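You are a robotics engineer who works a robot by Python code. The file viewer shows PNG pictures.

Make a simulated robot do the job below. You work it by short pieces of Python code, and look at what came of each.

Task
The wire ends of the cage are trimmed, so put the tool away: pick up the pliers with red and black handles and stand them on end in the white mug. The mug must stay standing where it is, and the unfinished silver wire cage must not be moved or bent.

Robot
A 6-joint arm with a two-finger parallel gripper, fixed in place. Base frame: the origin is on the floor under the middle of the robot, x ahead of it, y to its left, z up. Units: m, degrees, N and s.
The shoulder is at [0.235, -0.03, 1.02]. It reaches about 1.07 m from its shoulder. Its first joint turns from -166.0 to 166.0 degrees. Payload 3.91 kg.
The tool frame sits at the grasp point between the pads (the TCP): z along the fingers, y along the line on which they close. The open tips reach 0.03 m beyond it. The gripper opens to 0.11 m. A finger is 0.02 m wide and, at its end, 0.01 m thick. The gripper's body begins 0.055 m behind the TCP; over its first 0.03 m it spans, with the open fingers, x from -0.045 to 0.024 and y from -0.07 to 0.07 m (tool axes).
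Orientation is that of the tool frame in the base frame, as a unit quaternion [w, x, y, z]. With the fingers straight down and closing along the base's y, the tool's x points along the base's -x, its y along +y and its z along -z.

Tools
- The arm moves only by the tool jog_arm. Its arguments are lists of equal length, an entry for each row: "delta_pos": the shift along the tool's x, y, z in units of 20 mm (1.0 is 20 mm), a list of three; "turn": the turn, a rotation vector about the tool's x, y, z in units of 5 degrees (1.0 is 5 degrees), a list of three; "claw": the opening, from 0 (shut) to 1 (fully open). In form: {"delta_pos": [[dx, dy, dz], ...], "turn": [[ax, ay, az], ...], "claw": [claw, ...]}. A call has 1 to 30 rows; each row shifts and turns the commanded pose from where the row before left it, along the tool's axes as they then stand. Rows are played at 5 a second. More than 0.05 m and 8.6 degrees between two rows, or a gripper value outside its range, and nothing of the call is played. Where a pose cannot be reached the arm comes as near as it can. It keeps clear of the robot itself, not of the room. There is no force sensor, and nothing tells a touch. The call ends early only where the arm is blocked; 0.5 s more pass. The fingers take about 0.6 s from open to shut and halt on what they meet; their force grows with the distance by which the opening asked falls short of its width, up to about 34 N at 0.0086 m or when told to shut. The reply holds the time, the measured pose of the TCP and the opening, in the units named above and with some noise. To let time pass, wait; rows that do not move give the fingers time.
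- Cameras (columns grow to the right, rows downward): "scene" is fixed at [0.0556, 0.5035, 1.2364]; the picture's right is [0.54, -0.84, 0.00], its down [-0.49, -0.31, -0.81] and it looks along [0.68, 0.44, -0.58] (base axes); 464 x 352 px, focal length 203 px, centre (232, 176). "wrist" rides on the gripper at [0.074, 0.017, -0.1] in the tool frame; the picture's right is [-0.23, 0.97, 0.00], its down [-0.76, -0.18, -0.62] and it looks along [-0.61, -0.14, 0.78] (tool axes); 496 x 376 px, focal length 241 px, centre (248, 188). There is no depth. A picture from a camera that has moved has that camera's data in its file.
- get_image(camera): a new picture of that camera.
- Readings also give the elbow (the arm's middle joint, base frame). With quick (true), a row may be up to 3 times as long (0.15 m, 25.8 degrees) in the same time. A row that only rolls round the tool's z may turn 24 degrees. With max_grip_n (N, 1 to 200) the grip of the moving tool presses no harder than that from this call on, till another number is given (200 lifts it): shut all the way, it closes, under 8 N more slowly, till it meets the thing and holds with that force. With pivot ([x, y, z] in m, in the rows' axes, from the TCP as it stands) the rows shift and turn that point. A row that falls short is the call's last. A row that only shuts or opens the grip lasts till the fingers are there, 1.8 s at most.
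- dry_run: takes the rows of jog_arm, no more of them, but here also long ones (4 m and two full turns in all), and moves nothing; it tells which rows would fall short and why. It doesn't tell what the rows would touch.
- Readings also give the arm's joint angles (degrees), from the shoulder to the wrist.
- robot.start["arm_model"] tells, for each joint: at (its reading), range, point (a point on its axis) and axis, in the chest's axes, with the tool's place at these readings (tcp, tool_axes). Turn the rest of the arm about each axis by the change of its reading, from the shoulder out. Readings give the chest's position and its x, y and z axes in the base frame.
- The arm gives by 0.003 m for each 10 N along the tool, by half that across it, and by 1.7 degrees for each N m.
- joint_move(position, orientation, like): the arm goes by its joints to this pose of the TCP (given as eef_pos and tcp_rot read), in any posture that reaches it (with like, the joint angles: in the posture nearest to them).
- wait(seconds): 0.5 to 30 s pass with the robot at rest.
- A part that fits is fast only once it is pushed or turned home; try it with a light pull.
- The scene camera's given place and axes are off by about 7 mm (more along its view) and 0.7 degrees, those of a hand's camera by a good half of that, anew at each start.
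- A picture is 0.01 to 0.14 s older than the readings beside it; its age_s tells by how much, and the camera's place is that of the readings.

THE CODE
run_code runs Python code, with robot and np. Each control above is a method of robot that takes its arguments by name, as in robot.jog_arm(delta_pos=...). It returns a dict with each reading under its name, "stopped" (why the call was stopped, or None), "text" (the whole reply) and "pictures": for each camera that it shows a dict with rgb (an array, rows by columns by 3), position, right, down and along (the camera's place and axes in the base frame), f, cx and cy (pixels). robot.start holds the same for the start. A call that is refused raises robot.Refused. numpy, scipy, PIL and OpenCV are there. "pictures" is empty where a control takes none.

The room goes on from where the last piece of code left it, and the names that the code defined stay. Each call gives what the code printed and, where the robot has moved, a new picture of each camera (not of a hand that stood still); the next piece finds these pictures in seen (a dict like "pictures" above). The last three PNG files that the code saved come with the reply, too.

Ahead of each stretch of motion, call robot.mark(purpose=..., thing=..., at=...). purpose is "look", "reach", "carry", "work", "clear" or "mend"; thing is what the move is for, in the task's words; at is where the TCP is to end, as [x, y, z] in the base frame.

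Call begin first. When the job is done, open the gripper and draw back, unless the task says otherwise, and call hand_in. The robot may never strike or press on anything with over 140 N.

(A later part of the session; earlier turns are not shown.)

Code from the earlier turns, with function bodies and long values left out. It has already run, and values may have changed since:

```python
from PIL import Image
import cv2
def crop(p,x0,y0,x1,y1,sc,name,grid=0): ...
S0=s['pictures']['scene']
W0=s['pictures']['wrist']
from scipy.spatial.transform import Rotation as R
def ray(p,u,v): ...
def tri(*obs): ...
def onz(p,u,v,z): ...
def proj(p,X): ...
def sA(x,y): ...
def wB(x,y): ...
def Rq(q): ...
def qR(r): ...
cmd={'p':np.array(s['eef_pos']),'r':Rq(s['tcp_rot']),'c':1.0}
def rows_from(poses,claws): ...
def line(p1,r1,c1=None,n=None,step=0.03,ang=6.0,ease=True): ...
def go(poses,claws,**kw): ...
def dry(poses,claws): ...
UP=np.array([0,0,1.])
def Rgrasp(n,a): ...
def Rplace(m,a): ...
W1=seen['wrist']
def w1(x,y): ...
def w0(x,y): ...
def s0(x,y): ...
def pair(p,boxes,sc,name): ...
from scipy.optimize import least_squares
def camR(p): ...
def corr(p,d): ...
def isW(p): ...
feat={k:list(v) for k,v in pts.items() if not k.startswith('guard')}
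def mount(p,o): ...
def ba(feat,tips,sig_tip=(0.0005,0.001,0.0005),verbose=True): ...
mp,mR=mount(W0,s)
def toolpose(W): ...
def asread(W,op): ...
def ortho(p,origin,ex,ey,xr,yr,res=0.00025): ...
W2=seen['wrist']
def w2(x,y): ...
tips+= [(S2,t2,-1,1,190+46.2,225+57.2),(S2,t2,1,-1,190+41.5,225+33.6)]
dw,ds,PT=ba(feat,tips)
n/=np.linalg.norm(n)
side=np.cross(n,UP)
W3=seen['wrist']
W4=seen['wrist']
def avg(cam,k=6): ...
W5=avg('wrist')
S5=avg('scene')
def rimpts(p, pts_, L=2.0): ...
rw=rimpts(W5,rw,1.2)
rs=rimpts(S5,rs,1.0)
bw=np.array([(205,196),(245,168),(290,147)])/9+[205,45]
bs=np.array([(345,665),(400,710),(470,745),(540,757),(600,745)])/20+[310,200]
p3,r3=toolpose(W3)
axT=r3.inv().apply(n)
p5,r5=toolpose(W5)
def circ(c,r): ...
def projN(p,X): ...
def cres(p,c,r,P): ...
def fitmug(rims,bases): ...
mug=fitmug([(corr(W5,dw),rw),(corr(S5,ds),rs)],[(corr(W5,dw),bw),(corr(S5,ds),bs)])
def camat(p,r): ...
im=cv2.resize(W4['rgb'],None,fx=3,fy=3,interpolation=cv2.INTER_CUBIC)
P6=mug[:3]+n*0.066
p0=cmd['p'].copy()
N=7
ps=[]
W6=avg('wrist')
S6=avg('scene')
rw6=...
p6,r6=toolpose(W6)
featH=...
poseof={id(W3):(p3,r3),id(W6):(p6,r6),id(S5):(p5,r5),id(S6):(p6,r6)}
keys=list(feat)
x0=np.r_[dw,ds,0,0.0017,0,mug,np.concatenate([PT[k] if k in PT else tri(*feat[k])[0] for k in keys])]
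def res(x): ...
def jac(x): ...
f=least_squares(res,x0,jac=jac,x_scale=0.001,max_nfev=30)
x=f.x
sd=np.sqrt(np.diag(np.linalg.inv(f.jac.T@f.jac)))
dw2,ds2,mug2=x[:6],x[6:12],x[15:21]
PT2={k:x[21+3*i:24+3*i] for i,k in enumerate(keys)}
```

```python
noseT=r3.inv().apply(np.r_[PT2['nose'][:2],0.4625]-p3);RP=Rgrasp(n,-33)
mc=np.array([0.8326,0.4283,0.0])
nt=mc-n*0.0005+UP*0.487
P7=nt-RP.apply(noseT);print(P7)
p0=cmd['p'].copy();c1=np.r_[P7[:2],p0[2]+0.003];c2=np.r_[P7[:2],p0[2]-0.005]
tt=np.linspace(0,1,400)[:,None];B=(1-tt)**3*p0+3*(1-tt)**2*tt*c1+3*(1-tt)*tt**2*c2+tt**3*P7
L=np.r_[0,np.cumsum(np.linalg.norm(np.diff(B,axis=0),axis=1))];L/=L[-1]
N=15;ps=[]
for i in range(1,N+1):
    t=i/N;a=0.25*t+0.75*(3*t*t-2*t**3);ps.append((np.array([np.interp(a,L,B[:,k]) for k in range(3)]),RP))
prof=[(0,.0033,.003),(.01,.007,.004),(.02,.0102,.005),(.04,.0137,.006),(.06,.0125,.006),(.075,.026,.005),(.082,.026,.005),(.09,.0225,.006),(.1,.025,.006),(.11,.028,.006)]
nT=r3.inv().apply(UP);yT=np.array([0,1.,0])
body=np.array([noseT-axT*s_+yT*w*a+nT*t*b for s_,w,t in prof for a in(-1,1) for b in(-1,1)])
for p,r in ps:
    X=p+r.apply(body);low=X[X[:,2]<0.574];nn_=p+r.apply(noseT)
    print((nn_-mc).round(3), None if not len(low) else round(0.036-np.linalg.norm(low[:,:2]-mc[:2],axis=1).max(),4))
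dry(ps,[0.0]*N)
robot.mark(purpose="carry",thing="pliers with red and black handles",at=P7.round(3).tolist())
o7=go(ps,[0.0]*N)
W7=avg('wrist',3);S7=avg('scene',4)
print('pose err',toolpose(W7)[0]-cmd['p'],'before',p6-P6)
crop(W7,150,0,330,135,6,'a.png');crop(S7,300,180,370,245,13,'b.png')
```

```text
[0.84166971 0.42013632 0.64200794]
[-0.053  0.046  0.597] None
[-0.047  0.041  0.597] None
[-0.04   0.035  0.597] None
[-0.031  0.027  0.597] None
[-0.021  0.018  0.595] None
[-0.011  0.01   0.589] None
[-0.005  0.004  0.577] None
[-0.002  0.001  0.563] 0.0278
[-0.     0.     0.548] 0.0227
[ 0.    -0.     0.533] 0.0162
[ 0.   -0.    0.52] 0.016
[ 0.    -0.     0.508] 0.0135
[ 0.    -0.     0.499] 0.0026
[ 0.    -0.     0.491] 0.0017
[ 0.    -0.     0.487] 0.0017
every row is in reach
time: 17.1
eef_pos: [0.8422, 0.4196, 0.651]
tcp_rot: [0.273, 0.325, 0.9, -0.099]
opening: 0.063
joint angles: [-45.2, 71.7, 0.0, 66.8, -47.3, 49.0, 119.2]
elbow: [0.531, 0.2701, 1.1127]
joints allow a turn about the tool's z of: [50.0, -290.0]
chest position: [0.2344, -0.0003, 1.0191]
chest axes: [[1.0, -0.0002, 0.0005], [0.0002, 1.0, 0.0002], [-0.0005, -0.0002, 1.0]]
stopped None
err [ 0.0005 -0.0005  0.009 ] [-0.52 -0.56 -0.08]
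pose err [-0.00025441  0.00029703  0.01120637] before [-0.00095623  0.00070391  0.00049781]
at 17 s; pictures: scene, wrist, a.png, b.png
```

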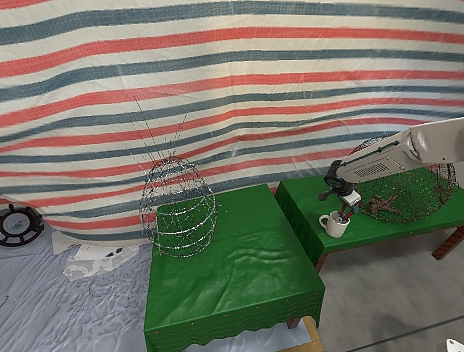

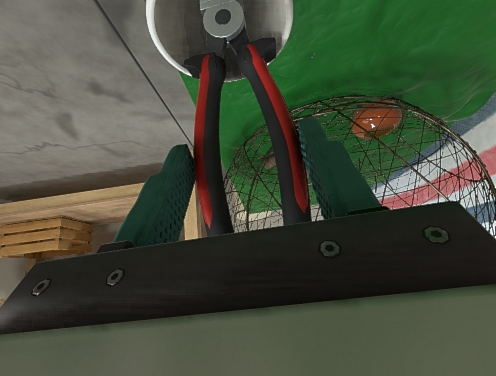

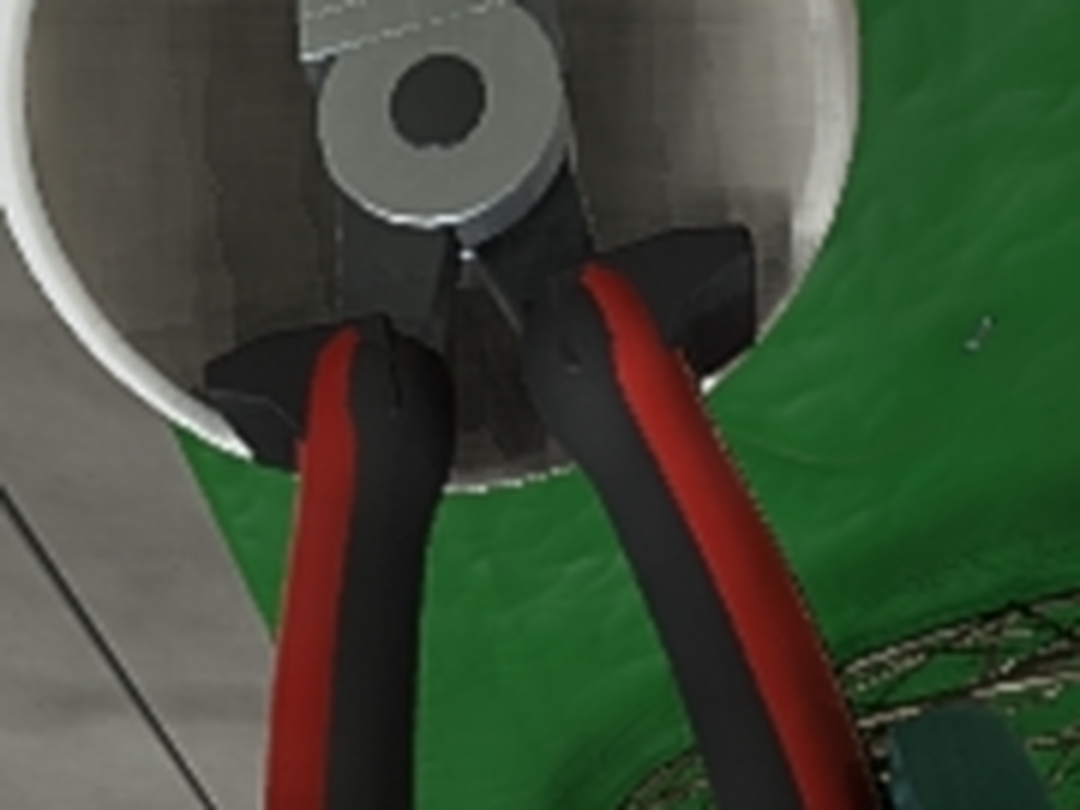

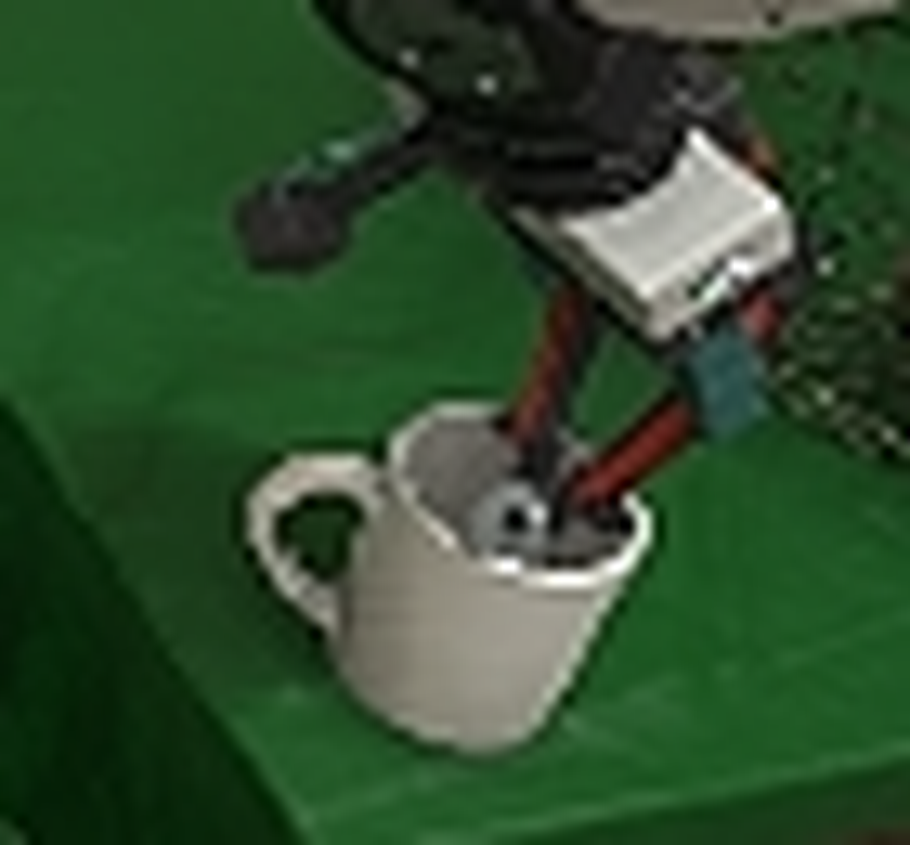

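```python
p7,r7=toolpose(W7);C7=corr(W7,dw2)
rw7=np.array([(15,30),(12,100),(17,180),(42,260),(85,335),(140,395),(190,428),(235,448),(780,305),(815,230),(836,150),(840,70),(835,15)])/6+[150,0]
def r_(x): return cres(C7,[x[0],x[1],x[2]],0.038,rw7)
f=least_squares(r_,mug2[:3],x_scale=0.001,diff_step=1e-4);print('rim now',f.x.round(4),f.fun.round(1),'before',mug2[:3].round(4))
crop(W7,175,35,295,95,10,'a.png')
ims=[np.array(Image.fromarray(np.clip(255*(p['rgb'][y0:y1,x0:x1]/255.)**0.6,0,255).astype('u1')).resize((1200,int((y1-y0)*1200/(x1-x0))),Image.BICUBIC)) for p,(x0,y0,x1,y1) in ((W1,(230,84,290,116)),(W2,(195,52,285,97)),(W3,(175,32,295,88)))]
Image.fromarray(np.vstack(ims[:2])).save('b.png')
im=np.array(Image.fromarray(np.clip(255*(W7['rgb'][25:95,175:295]/255.)**0.6,0,255).astype('u1')).resize((1200,700),Image.BICUBIC))
Image.fromarray(np.vstack([im,ims[2]])).save('a.png')
im=np.array(Image.fromarray(np.clip(255*(W0['rgb'][4:40,365:415]/255.)**0.6,0,255).astype('u1')).resize((1000,720),Image.BICUBIC));Image.fromarray(im).save('c.png')
```

```text
rim now [0.834  0.4272 0.5691] [ 0.1  0.7  0.1 -0.2 -0.6 -0.8 -0.1  0.7  0.3  0.6  0.3 -0.1 -0.8] before [0.8325 0.4285 0.5688]
at 17 s; pictures: b.png, a.png, c.png
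```

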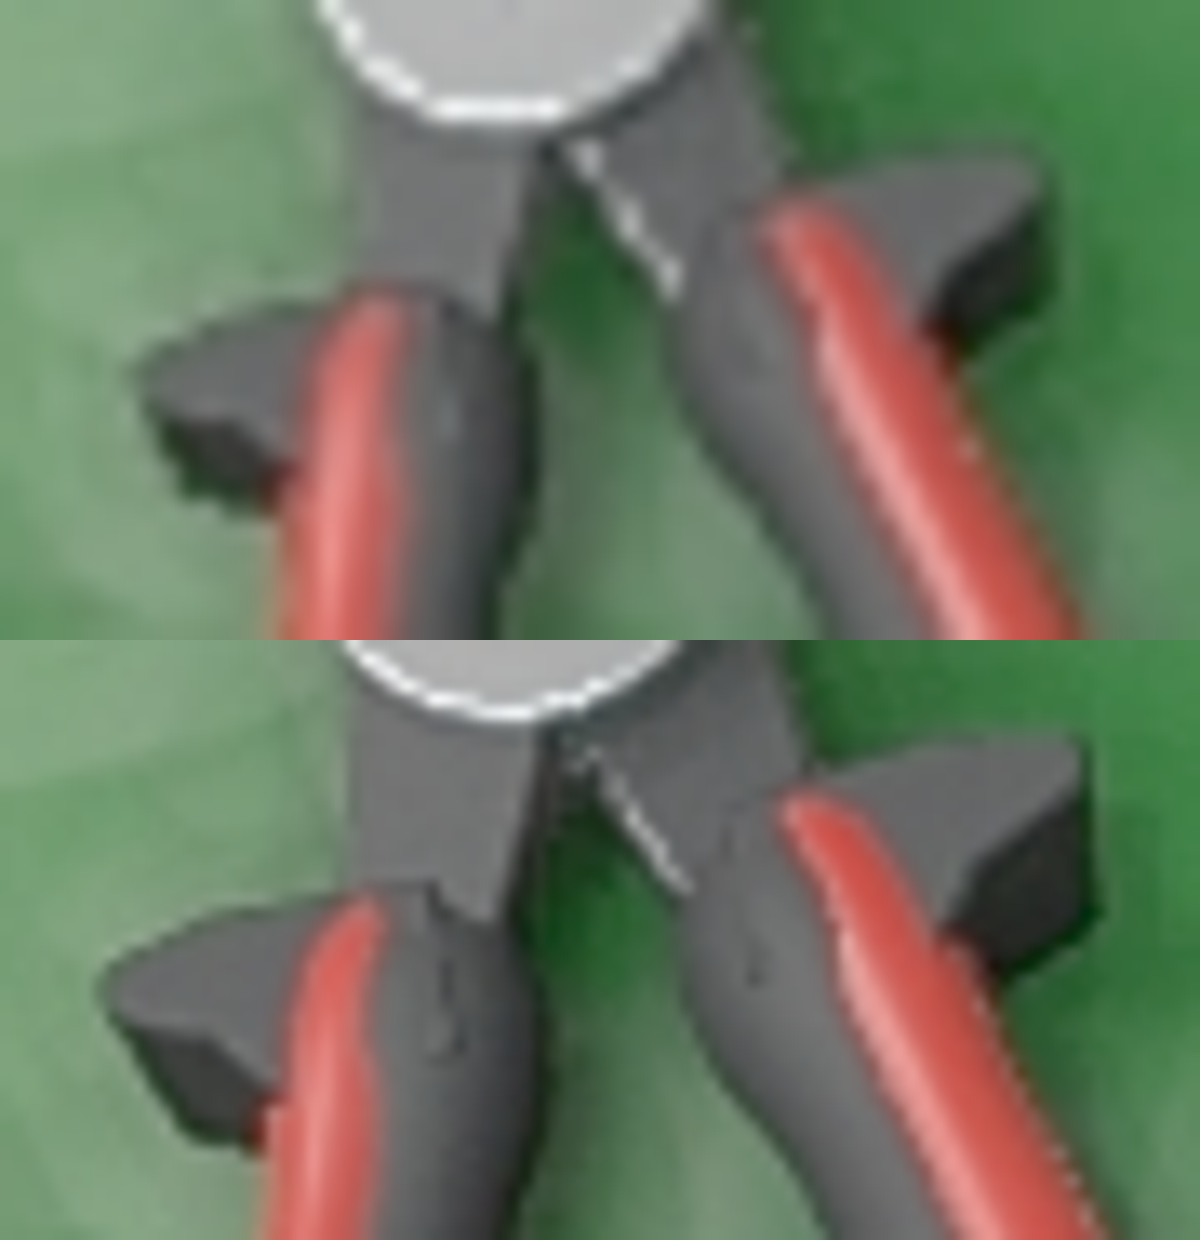

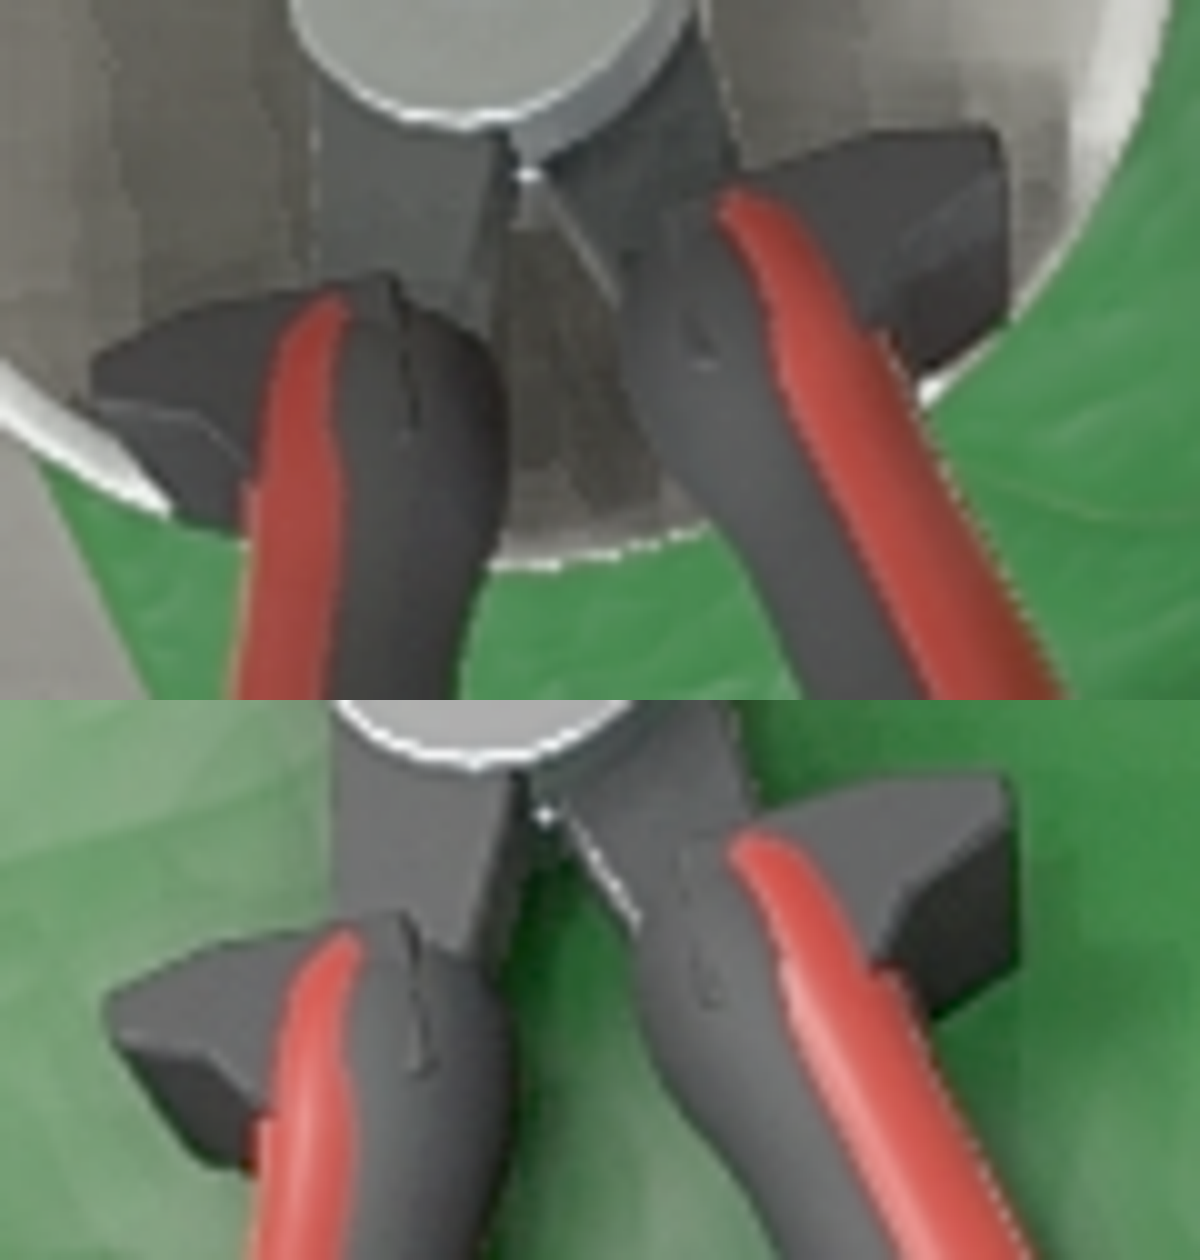

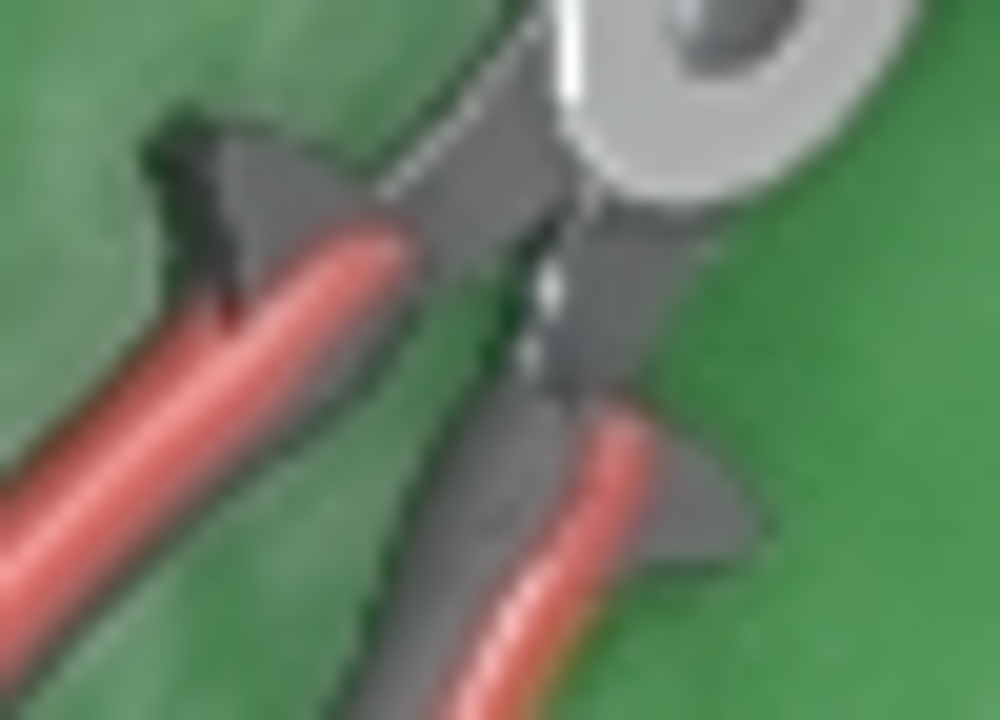

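```python
K=lambda p:corr(p,dw2)
def a1(x,y): return (K(W1),230+x/20,84+y/20)
def a2(x,y): return (K(W2),195+x*0.075,52+(y-640)*0.075)
def a3(x,y): return (K(W3),175+x/10,32+(y-700)/10)
def a7(x,y): return (K(W7),175+x/10,25+y/10)
def a0(x,y): return (K(W0),365+x/20,4+y/20)
gd={'Ltop':[a1(138,385),a2(98,990),a3(104,1015),a0(215,140)],'Lbot':[a1(188,492),a2(190,1138),a3(200,1160),a0(145,160)],
'Rtop':[a1(1045,170),a2(1085,755),a3(1012,795),a0(770,525)],'Rbot':[a1(1050,265),a2(1097,918),a3(1017,968)]}
now={'Ltop':a7(90,380),'Lbot':a7(175,520),'Rtop':a7(1002,150),'Rbot':a7(1010,320)}
GT={}
for k,v in gd.items():
    X,e=tri(*v);GT[k]=r3.inv().apply(X-p3);d=X-np.r_[PT2['nose'][:2],0.4625]
    print(k,X,e,'s,w,t',np.round([-d@n,d@side,d[2]],4))
GT['rivet']=r3.inv().apply(PT2['rivet']-p3);now['rivet']=(K(W7),150+438/6,100/6)
GT['redL_end']=r3.inv().apply(PT2['redL_end']-p3)
cT=noseT-axT*0.139
def mv(X,x): return cT+R.from_rotvec([0,x[0],0]).apply(X-cT)+axT*x[1]
def r_(x): return np.concatenate([proj(K(W7),p7+r7.apply(mv(GT[k],x)))-now[k][1:]-(proj(K(W3),p3+r3.apply(GT[k]))-(gd[k][2][1:] if k in gd else (224.3,19.0))) for k in now])
f2=least_squares(r_,[0,0],x_scale=[0.01,0.001]);print('slip deg, m',np.degrees(f2.x[0]),f2.x[1],f2.fun.round(1))
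for c in (f.x,mug2[:3]):
  for k,X in list(GT.items())+[('nose',noseT)]:
    Y=p7+r7.apply(mv(X,f2.x))-c;print(k,'far',round(-Y@n,4),'side',round(Y@side,4),'rad',round(np.hypot(*Y[:2]),4),'above rim',round(Y[2],4))
```

```text
Ltop [0.3419 0.7354 0.4695] [0.0001, 0.0001, 0.0007, 0.0007] s,w,t [ 0.0765 -0.0277  0.007 ]
Lbot [0.3438 0.7349 0.4566] [0.0006, 0.0004, 0.0004, 0.0002] s,w,t [ 0.0783 -0.0269 -0.0059]
Rtop [0.3771 0.7793 0.4679] [0.0004, 0.0003, 0.0001, 0.0005] s,w,t [0.0756 0.0286 0.0054]
Rbot [0.3724 0.7839 0.4411] [0.0002, 0.0004, 0.0003] s,w,t [ 0.0691  0.0291 -0.0214]
slip deg, m 2.163976511426385 -0.0008201297692955877 [ 0.  -0.1  1.3  0.   1.1  0.3  0.5 -0.5  0.2 -0.3]
Ltop far 0.0064 side -0.0274 rad 0.0281 above rim 0.0069
Lbot far 0.0193 side -0.0265 rad 0.0328 above rim 0.0057
Rtop far 0.0078 side 0.0289 rad 0.0299 above rim 0.0057
Rbot far 0.0324 side 0.0294 rad 0.0438 above rim -0.0068
rivet far 0.0028 side 0.0007 rad 0.0029 above rim -0.0173
redL_end far 0.0284 side -0.0265 rad 0.0388 above rim 0.1049
nose far -0.0043 side 0.0005 rad 0.0043 above rim -0.0692
Ltop far 0.0084 side -0.0274 rad 0.0287 above rim 0.0072
Lbot far 0.0214 side -0.0266 rad 0.0341 above rim 0.006
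Rtop far 0.0098 side 0.0288 rad 0.0305 above rim 0.0061
Rbot far 0.0344 side 0.0293 rad 0.0452 above rim -0.0065
rivet far 0.0048 side 0.0006 rad 0.0049 above rim -0.0169
redL_end far 0.0304 side -0.0266 rad 0.0404 above rim 0.1053
nose far -0.0022 side 0.0004 rad 0.0023 above rim -0.0688
at 17 s; pictures: none, as the robot has not moved
```

```python
W7=avg('wrist',12);S7=avg('scene',12)
base=np.array(Image.fromarray(np.clip((W7['rgb'][0:90,140:300].astype('f4')-30)*2.0,0,255).astype('u1')).resize((1120,630),Image.BICUBIC))
ov=base.copy()
for dz,rr,col in((0,0.036,(255,0,0)),(0,0.040,(255,0,0)),(0.05,0.036,(0,0,255)),(0.069,0.036,(255,255,0)),(0.084,0.036,(0,255,255))):
    Q=(projN(K(W7),circ(f.x-UP*dz,rr))-[140,0])*7;cv2.polylines(ov,[Q.astype(np.int32)],True,col,1)
Image.fromarray(np.vstack([base,ov])).save('a.png')
def sh(A,B,box):
    x0,y0,x1,y1=box;a=A['rgb'].astype('f4')[...,0];b=B['rgb'].astype('f4')[...,0]
    best=[]
    for dx in np.arange(-1,1.01,0.05):
        for dy in np.arange(-1,1.01,0.05):
            w=cv2.warpAffine(b,np.float32([[1,0,-dx],[0,1,-dy]]),b.shape[::-1],flags=cv2.INTER_CUBIC)
            best.append((np.corrcoef(a[y0:y1,x0:x1].ravel(),w[y0:y1,x0:x1].ravel())[0,1],dx,dy))
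    return np.round(max(best),3)
print('mug lower',sh(S5,S7,(322,227,350,241)),'S5-S6',sh(S5,S6,(322,227,350,241)),'handle',sh(S5,S7,(316,212,328,229)))
print('2mm far would be',proj(corr(S5,ds2),mug2[:3]-n*0.002)-proj(corr(S5,ds2),mug2[:3]))
```

```text
mug lower [0.998 0.    0.   ] S5-S6 [0.999 0.    0.   ] handle [ 0.967 -0.1    0.05 ]
2mm far would be [ 0.37296557 -0.09928736]
at 17 s; pictures: a.png
```

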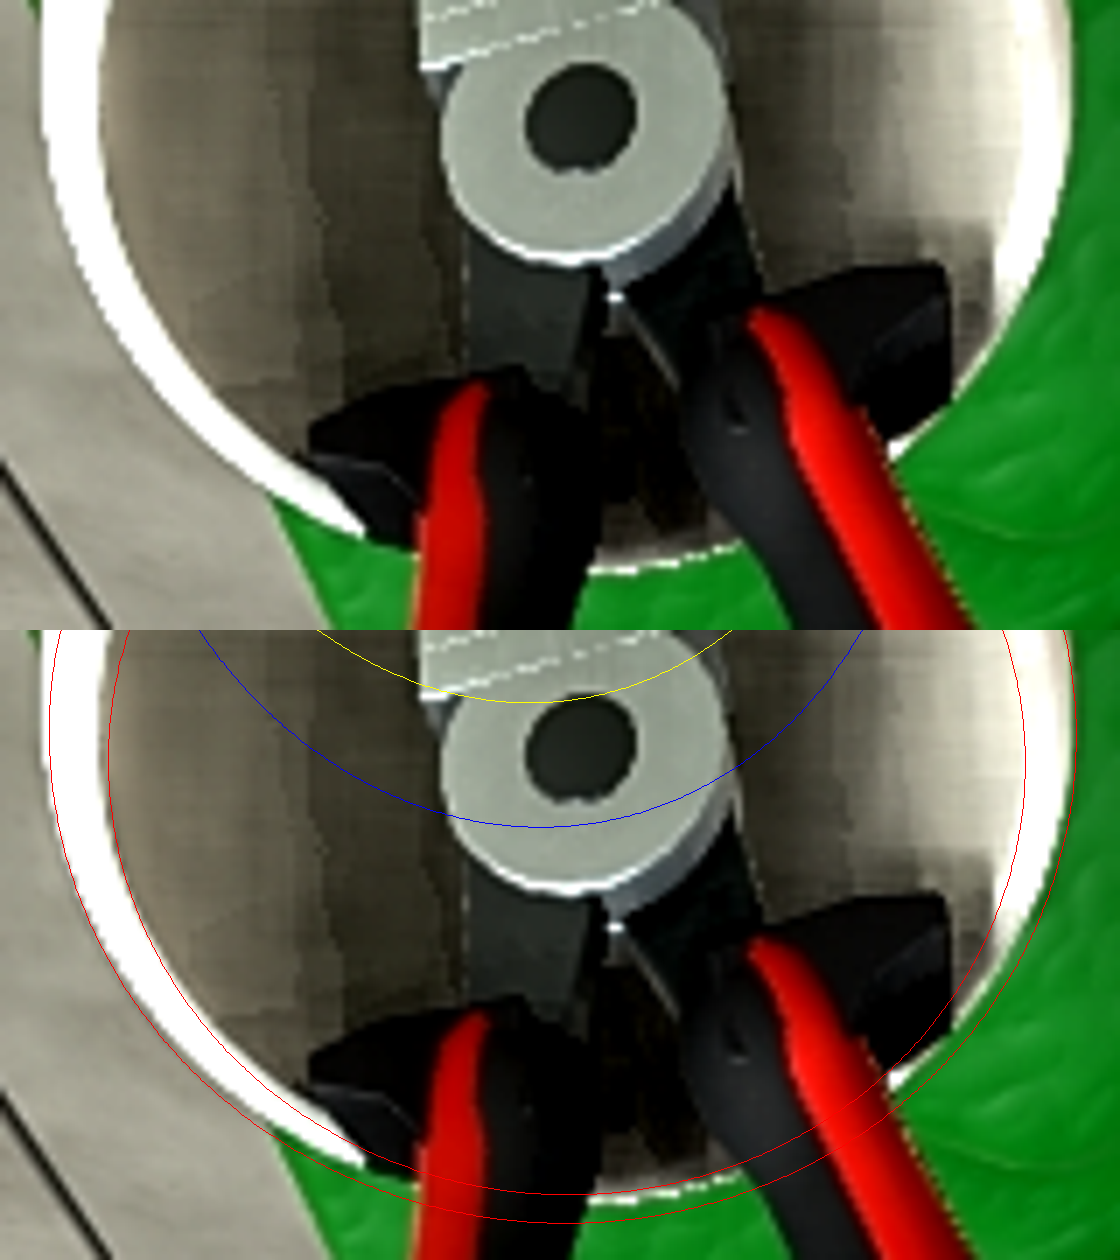

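```python
oe7=np.array([(42,30),(40,110),(46,200),(66,290),(110,370),(175,435),(250,485),(300,512),(355,536),(620,575),(690,562),(735,550),(900,455),(965,392),(1010,325),(1050,240),(1070,150),(1073,60)])/7+[140,0]
oe6=np.array([(138,220),(143,310),(168,390),(210,465),(262,518),(470,607),(510,611),(560,608),(905,380),(935,290),(946,200),(936,110)])/10+[180,0]
oe5=np.array([(186,790),(205,830),(255,860),(320,882),(390,887),(460,880),(520,864),(570,843)])/9+[205,45]
def r_(x): return np.concatenate([cres(K(p),x[:3],x[3],Q) for p,Q in((W7,oe7),(W6,oe6),(W5,oe5))])
f3=least_squares(r_,np.r_[mug2[:3],0.04],x_scale=0.001,diff_step=1e-4);print(f3.x.round(4),f3.fun.round(1))
GT['Rbot']=GT['Lbot']+r3.inv().apply(side*0.055)
for k,X in list(GT.items())+[('nose',noseT)]:
    Y=p7+r7.apply(mv(X,f2.x))-f3.x[:3];print(k,'far',round(-Y@n,4),'side',round(Y@side,4),'rad',round(np.hypot(*Y[:2]),4),'above rim',round(Y[2],4))
```

```text
[0.8319 0.4288 0.5701 0.0397] [ 1.3  1.1 -0.2 -2.  -2.4 -1.4  0.   0.5  0.8  0.5  0.5  0.3  0.3 -0.
  0.  -0.2 -0.1 -0.1  0.5  0.3  0.2 -0.1 -0.   0.2  0.2  0.3 -0.3 -0.1
 -0.3 -0.5  0.6  0.5  0.8  0.4  0.2  0.1  0.1  0.1]
Ltop far 0.009 side -0.0273 rad 0.0287 above rim 0.0059
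Lbot far 0.022 side -0.0264 rad 0.0344 above rim 0.0047
Rtop far 0.0104 side 0.029 rad 0.0308 above rim 0.0047
Rbot far 0.022 side 0.0286 rad 0.0361 above rim 0.0048
rivet far 0.0054 side 0.0008 rad 0.0055 above rim -0.0183
redL_end far 0.031 side -0.0264 rad 0.0407 above rim 0.1039
nose far -0.0017 side 0.0006 rad 0.0018 above rim -0.0702
at 17 s; pictures: none, as the robot has not moved
```

```python
mc=np.r_[f3.x[:2],0]
noseT2=mv(noseT,f2.x*np.array([0.7,0.7]))
def poseN(a,z,far=0.0):
    r=Rgrasp(n,a);return (mc-n*far+UP*z-r.apply(noseT2),r)
cur=cmd['p']+cmd['r'].apply(noseT2);print('cmd nose',cur-mc,'far',-(cur-mc)@n)
fr=-(cur-mc)@n
seq=[(-33,0.495,fr),(-33.5,0.502,fr),(-36,0.504,fr*0.7),(-39,0.503,0),(-41,0.500,0),(-41,0.496,0),(-41,0.492,0),(-41,0.4895,0),(-41,0.488,0)]
ps=[poseN(*q) for q in seq]
for p,r in ps:
    Y=p+r.apply(mv(GT['Rbot'],f2.x))-f3.x[:3];print(round(np.hypot(*Y[:2]),4),round(Y[2],4))
robot.mark(purpose="mend",thing="pliers with red and black handles",at=ps[-1][0].round(3).tolist())
o8=go(ps,[0.0]*len(ps))
W8=avg('wrist',3);S8=avg('scene',4)
print('pose err',toolpose(W8)[0]-cmd['p'])
crop(W8,140,0,330,135,6,'a.png');crop(S8,300,180,370,245,13,'b.png')
```

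```text
cmd nose [-0.0015811   0.00143598  0.48836881] far -0.0021336613008128592
0.0353 -0.0
0.0349 0.0072
0.0334 0.0101
0.0321 0.01
0.0309 0.0075
0.0309 0.0035
0.0309 -0.0005
0.0309 -0.003
0.0309 -0.0045
time: 19.3
eef_pos: [0.8252, 0.4321, 0.6418]
tcp_rot: [0.329, 0.317, 0.882, -0.117]
opening: 0.063
joint angles: [-48.4, 73.9, 0.0, 66.1, -54.5, 53.5, 127.1]
elbow: [0.5174, 0.2886, 1.0967]
joints allow a turn about the tool's z of: [40.0, -300.0]
chest position: [0.235, 0.0001, 1.019]
chest axes: [[1.0, 0.0, -0.0002], [0.0, 1.0, -0.0002], [0.0002, 0.0002, 1.0]]
stopped None
err [-0.0015 -0.0003 -0.0005] [0.18 0.02 0.15]
pose err [-0.00254357  0.00014361  0.00069449]
at 19 s; pictures: scene, wrist, a.png, b.png
```

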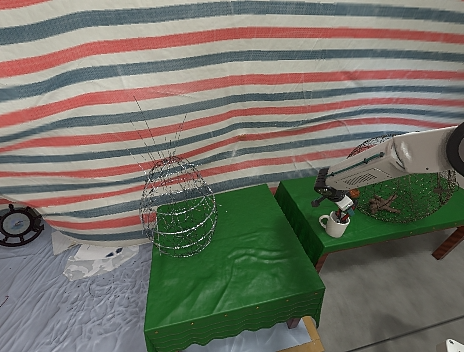

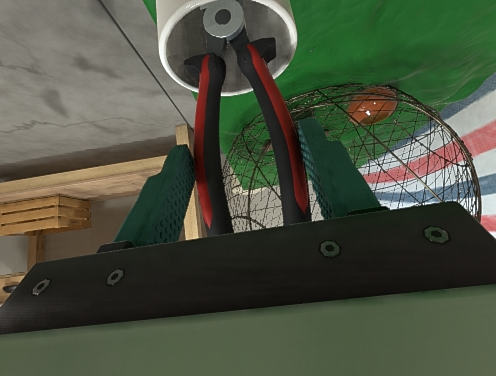

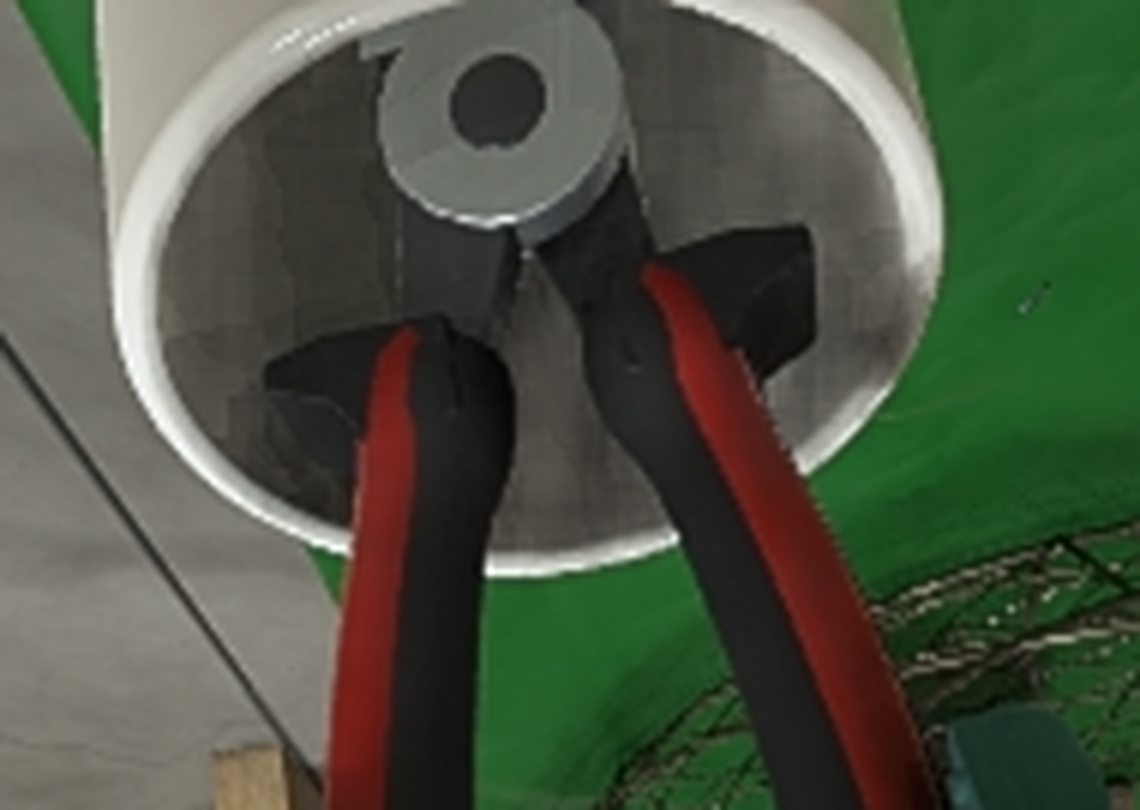

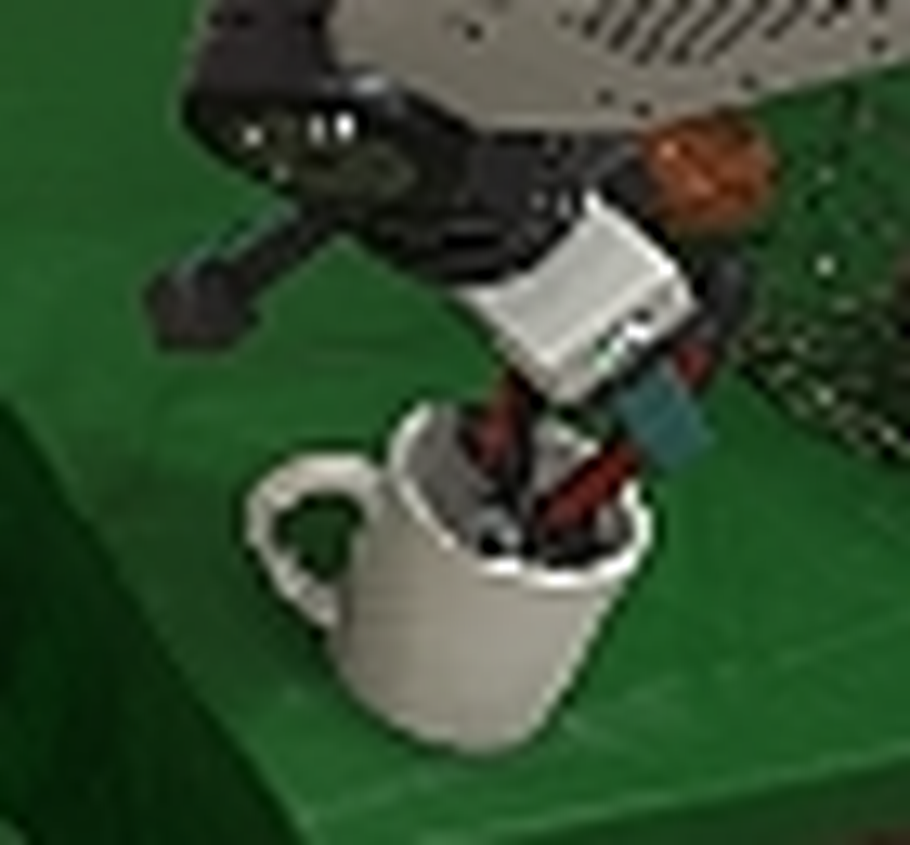

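```python
p8,r8=toolpose(W8);noseT3=mv(noseT,f2.x)
Y=p8+r8.apply(noseT3)-mc;print('nose far,side,z',-Y@n,Y@side,Y[2])
P9=cmd['p']+n*(-Y@n-0.0005)-side*(Y@side)-UP*0.007
robot.mark(purpose="carry",thing="pliers with red and black handles",at=P9.round(3).tolist())
ps,cs=line(P9,Rgrasp(n,-40.5),0.0,n=4)
o9=go(ps,cs)
W9=avg('wrist',2);p9,r9=toolpose(W9);print('pose err',p9-cmd['p'])
Y=p9+r9.apply(noseT3)-mc;print('nose far,side,z',-Y@n,Y@side,Y[2])
```

```text
nose far,side,z -0.003854247200691382 -0.001263488669874262 0.48909153793247767
time: 20.6
eef_pos: [0.8294, 0.4305, 0.6343]
tcp_rot: [0.326, 0.318, 0.883, -0.115]
opening: 0.063
joint angles: [-47.9, 74.6, 0.0, 65.4, -54.3, 52.8, 126.8]
elbow: [0.5195, 0.2874, 1.094]
joints allow a turn about the tool's z of: [40.0, -300.0]
chest position: [0.235, 0.0001, 1.019]
chest axes: [[1.0, 0.0, -0.0002], [0.0, 1.0, -0.0002], [0.0002, 0.0002, 1.0]]
stopped None
err [-0.0014 -0.0001 -0.001 ] [ 0.23 -0.11  0.12]
pose err [-2.88993942e-03 -9.87796950e-05  6.44894814e-04]
nose far,side,z -0.0012315396144079549 0.000273859469448036 0.48200722693553566
at 21 s; pictures: scene, wrist
```

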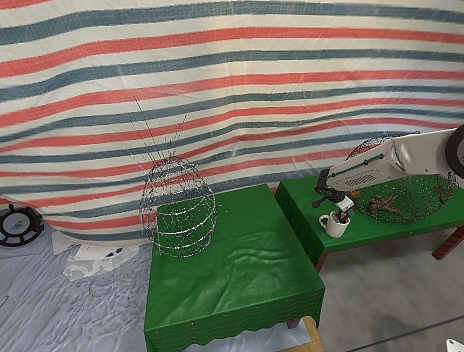

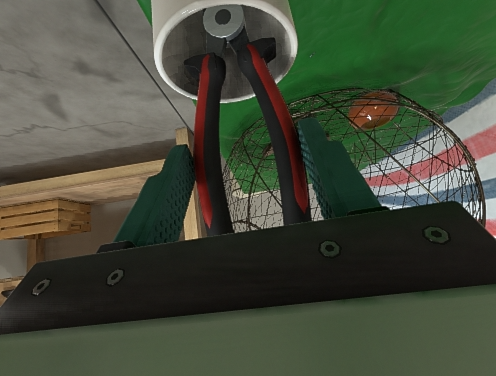

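```python
nc=cmd['p']+cmd['r'].apply(noseT3)-n*0.0015-UP*0.005
r=Rgrasp(n,-39);P10=nc-r.apply(noseT3)
robot.mark(purpose="carry",thing="pliers with red and black handles",at=P10.round(3).tolist())
ps,cs=line(P10,r,0.0,n=3)
o10=go(ps,cs)
W10=avg('wrist',2);p10,r10=toolpose(W10);print('pose err',p10-cmd['p'])
Y=p10+r10.apply(noseT3)-mc;print('nose far,side,z',-Y@n,Y@side,Y[2])
```

```text
time: 21.5
eef_pos: [0.8337, 0.4283, 0.6343]
tcp_rot: [0.319, 0.318, 0.886, -0.113]
opening: 0.063
joint angles: [-47.4, 74.7, 0.0, 65.2, -53.6, 52.2, 125.6]
elbow: [0.5247, 0.2835, 1.0944]
joints allow a turn about the tool's z of: [40.0, -290.0]
chest position: [0.2346, -0.0, 1.0191]
chest axes: [[1.0, 0.0001, 0.0002], [-0.0001, 1.0, 0.0], [-0.0002, 0.0, 1.0]]
stopped None
err [-0.0014  0.0012  0.004 ] [-0.23 -0.52  0.21]
pose err [-0.00429149  0.00146668  0.00435907]
nose far,side,z 0.00032922885682655896 0.0002909962965485538 0.4807326661697597
at 22 s; pictures: scene, wrist
```

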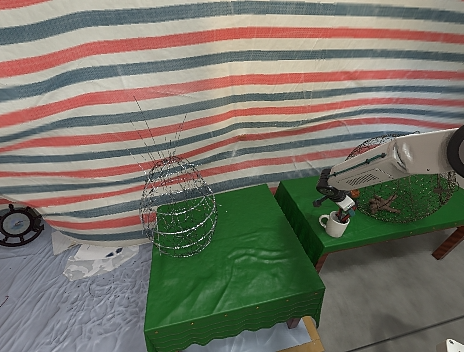

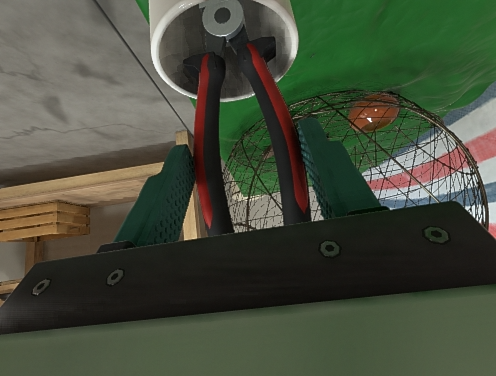

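```python
r=cmd['r'];pa=cmd['p']+UP*0.003+n*0.001
back=-r.apply([0,0,1.]);PE=pa+back*0.13+UP*0.02
robot.mark(purpose="clear",thing="pliers with red and black handles",at=PE.round(3).tolist())
ps=[(pa,r)]*5;cs=[0.5,0.6,0.72,0.85,0.95]
N=8
for i in range(1,N+1):
    t=i/N;a=0.15*t+0.85*(3*t*t-2*t**3);ps.append((pa+(PE-pa)*a,r));cs.append(1.0)
o11=go(ps,cs)
W11=avg('wrist',3);S11=avg('scene',6)
crop(S11,300,175,375,245,13,'b.png');crop(W11,150,0,350,200,5,'a.png')
```

```text
time: 24.7
eef_pos: [0.7687, 0.48, 0.7536]
tcp_rot: [0.315, 0.319, 0.887, -0.113]
opening: 0.1099
joint angles: [-53.6, 62.0, 0.0, 72.6, -47.6, 58.6, 123.7]
elbow: [0.4703, 0.2911, 1.1883]
joints allow a turn about the tool's z of: [40.0, -290.0]
chest position: [0.2349, 0.0001, 1.019]
chest axes: [[1.0, 0.0, -0.0001], [0.0, 1.0, -0.0002], [0.0001, 0.0002, 1.0]]
stopped None
err [-0.0026  0.0001 -0.0007] [-0.04 -0.09  0.09]
at 25 s; pictures: scene, wrist, b.png, a.png
```

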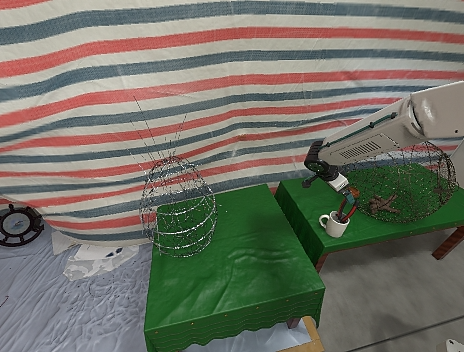

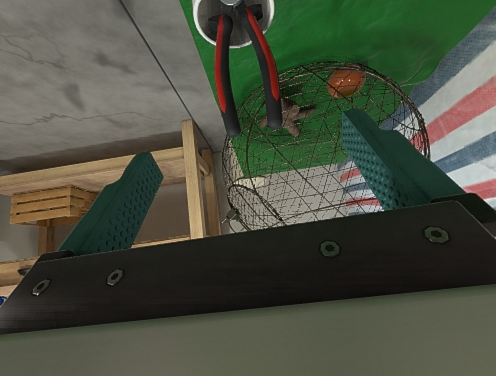

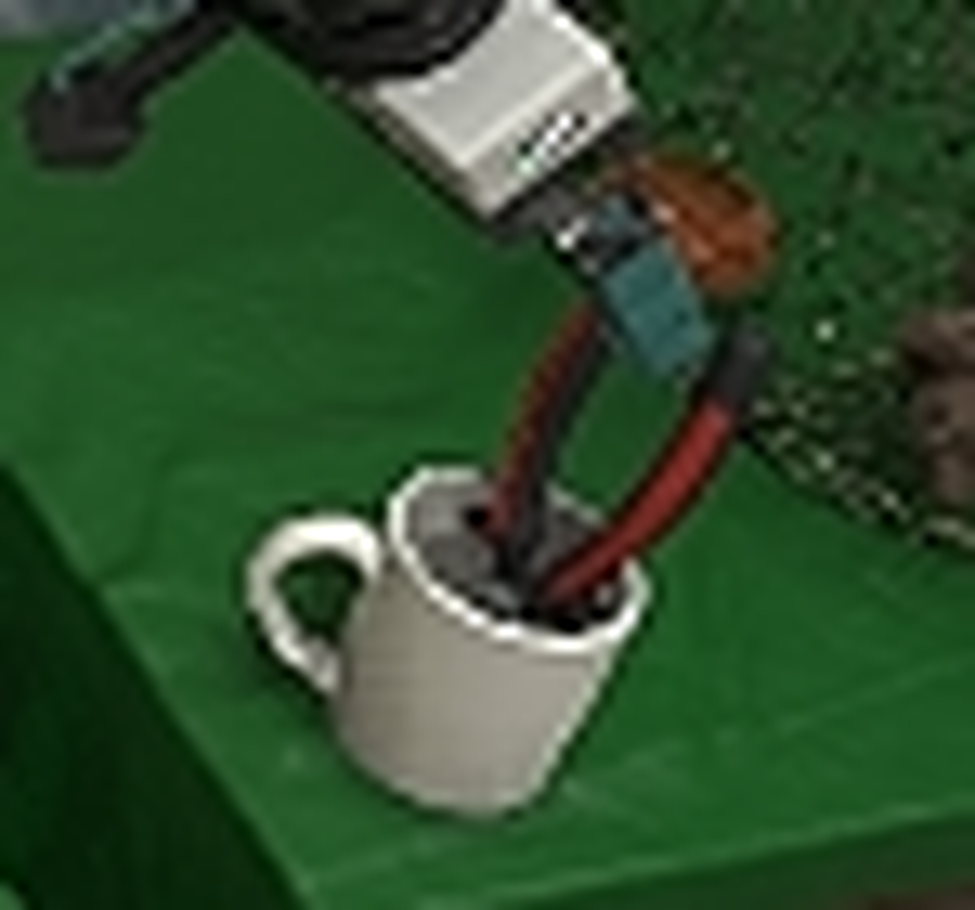

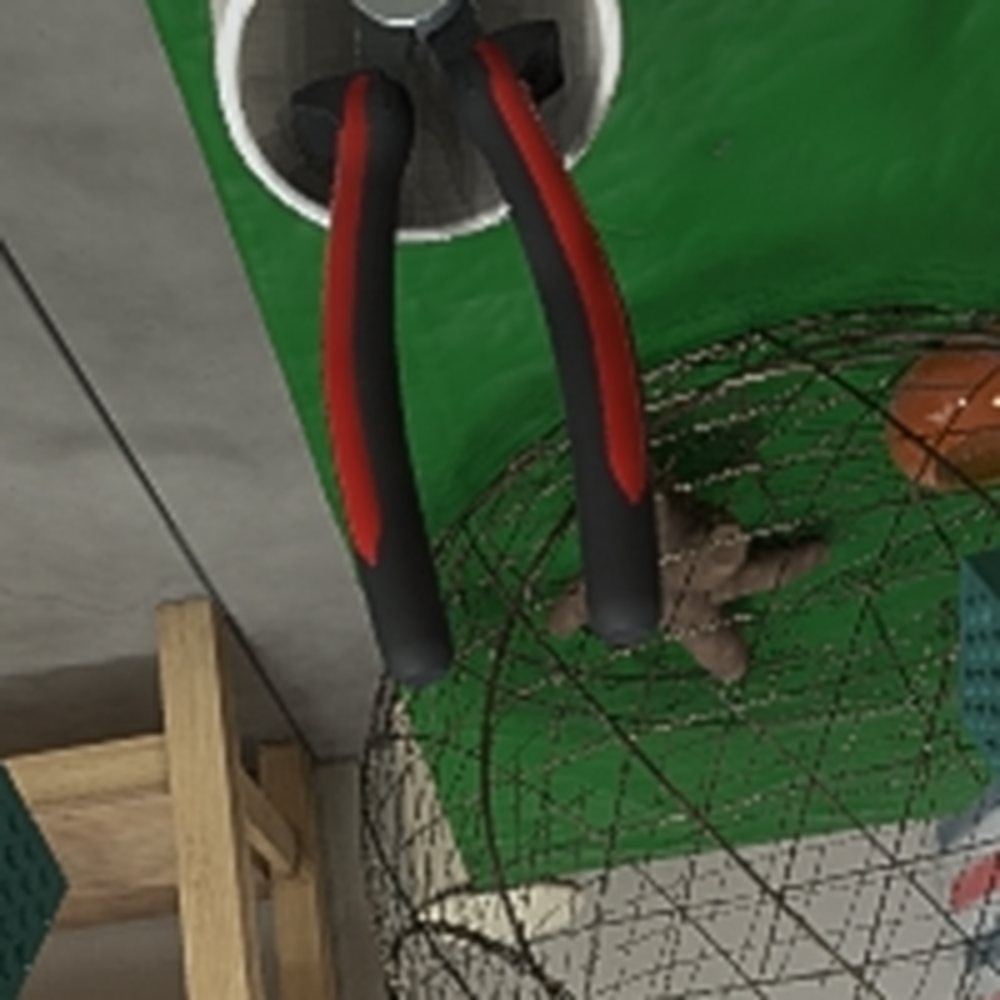

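```python
robot.wait(seconds=2)
W12=avg('wrist',3);S12=avg('scene',6)
print('pliers drift px',sh(W11,W12,(205,40,290,140)))
print('mug shift px',sh(S5,S12,(318,227,350,241)))
print('cage shift px',sh(S0,S12,(135,150,222,262)))
a=tri((K(W11),150+370/5,563/5),(corr(S11,ds2),300+718/13,175+405/13));print('stripe end',a)
X=p10+r10.apply(mv(GT['redL_end'],f2.x));print('at release',X)
Image.fromarray(np.hstack([cv2.resize(p['rgb'][90:290,125:375],None,fx=3,fy=3,interpolation=cv2.INTER_CUBIC) for p in (S0,S12)])).save('a.png')
```

```text
pliers drift px [0.99 0.   0.1 ]
mug shift px [ 0.996 -0.05  -0.15 ]
cage shift px [0.999 0.    0.   ]
stripe end (array([0.8278, 0.3977, 0.6596]), [0.0007, 0.0007])
at release [0.82667011 0.39813901 0.65719064]
at 27 s; pictures: scene, wrist, a.png
```

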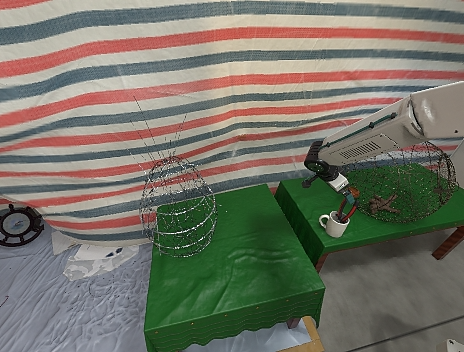

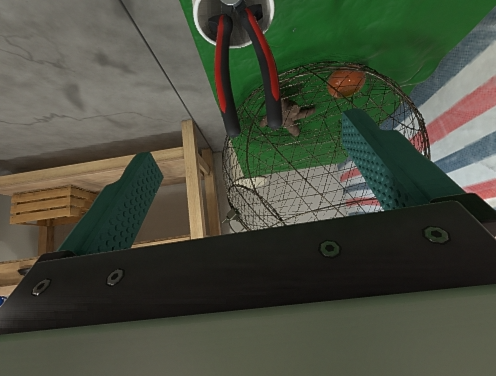

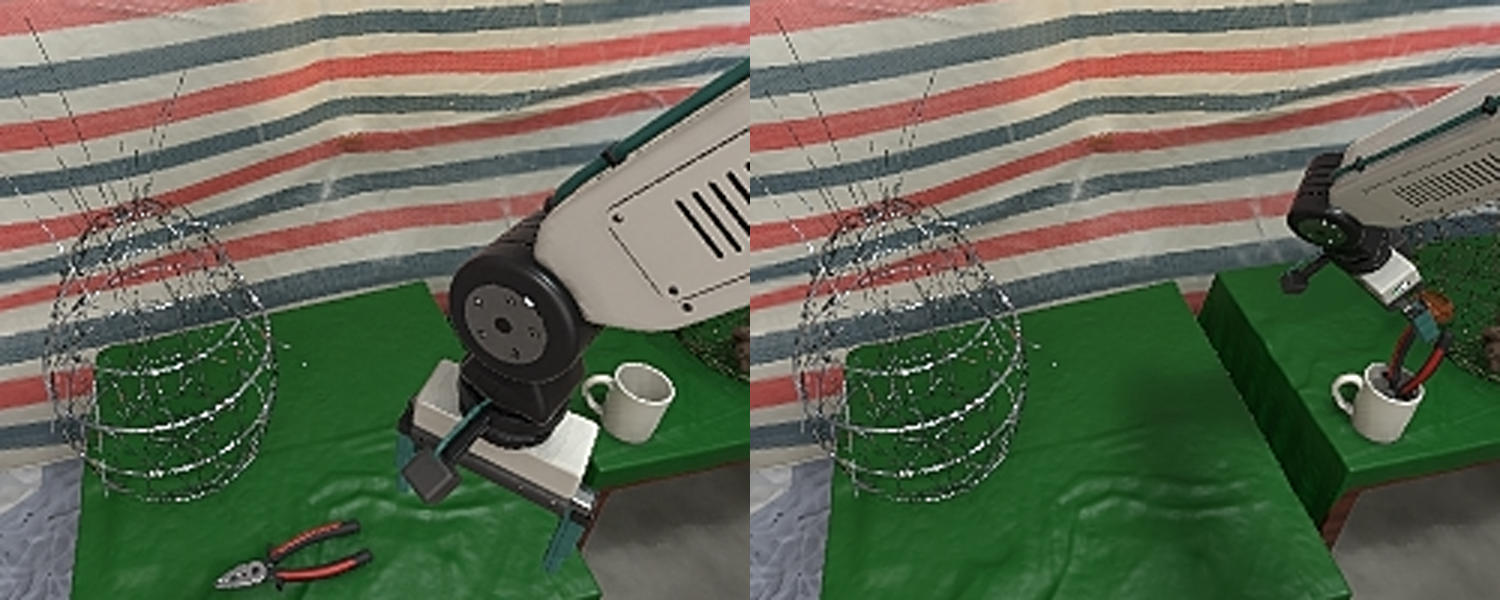

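Request:
hand_in()

```text
Handed in.
```

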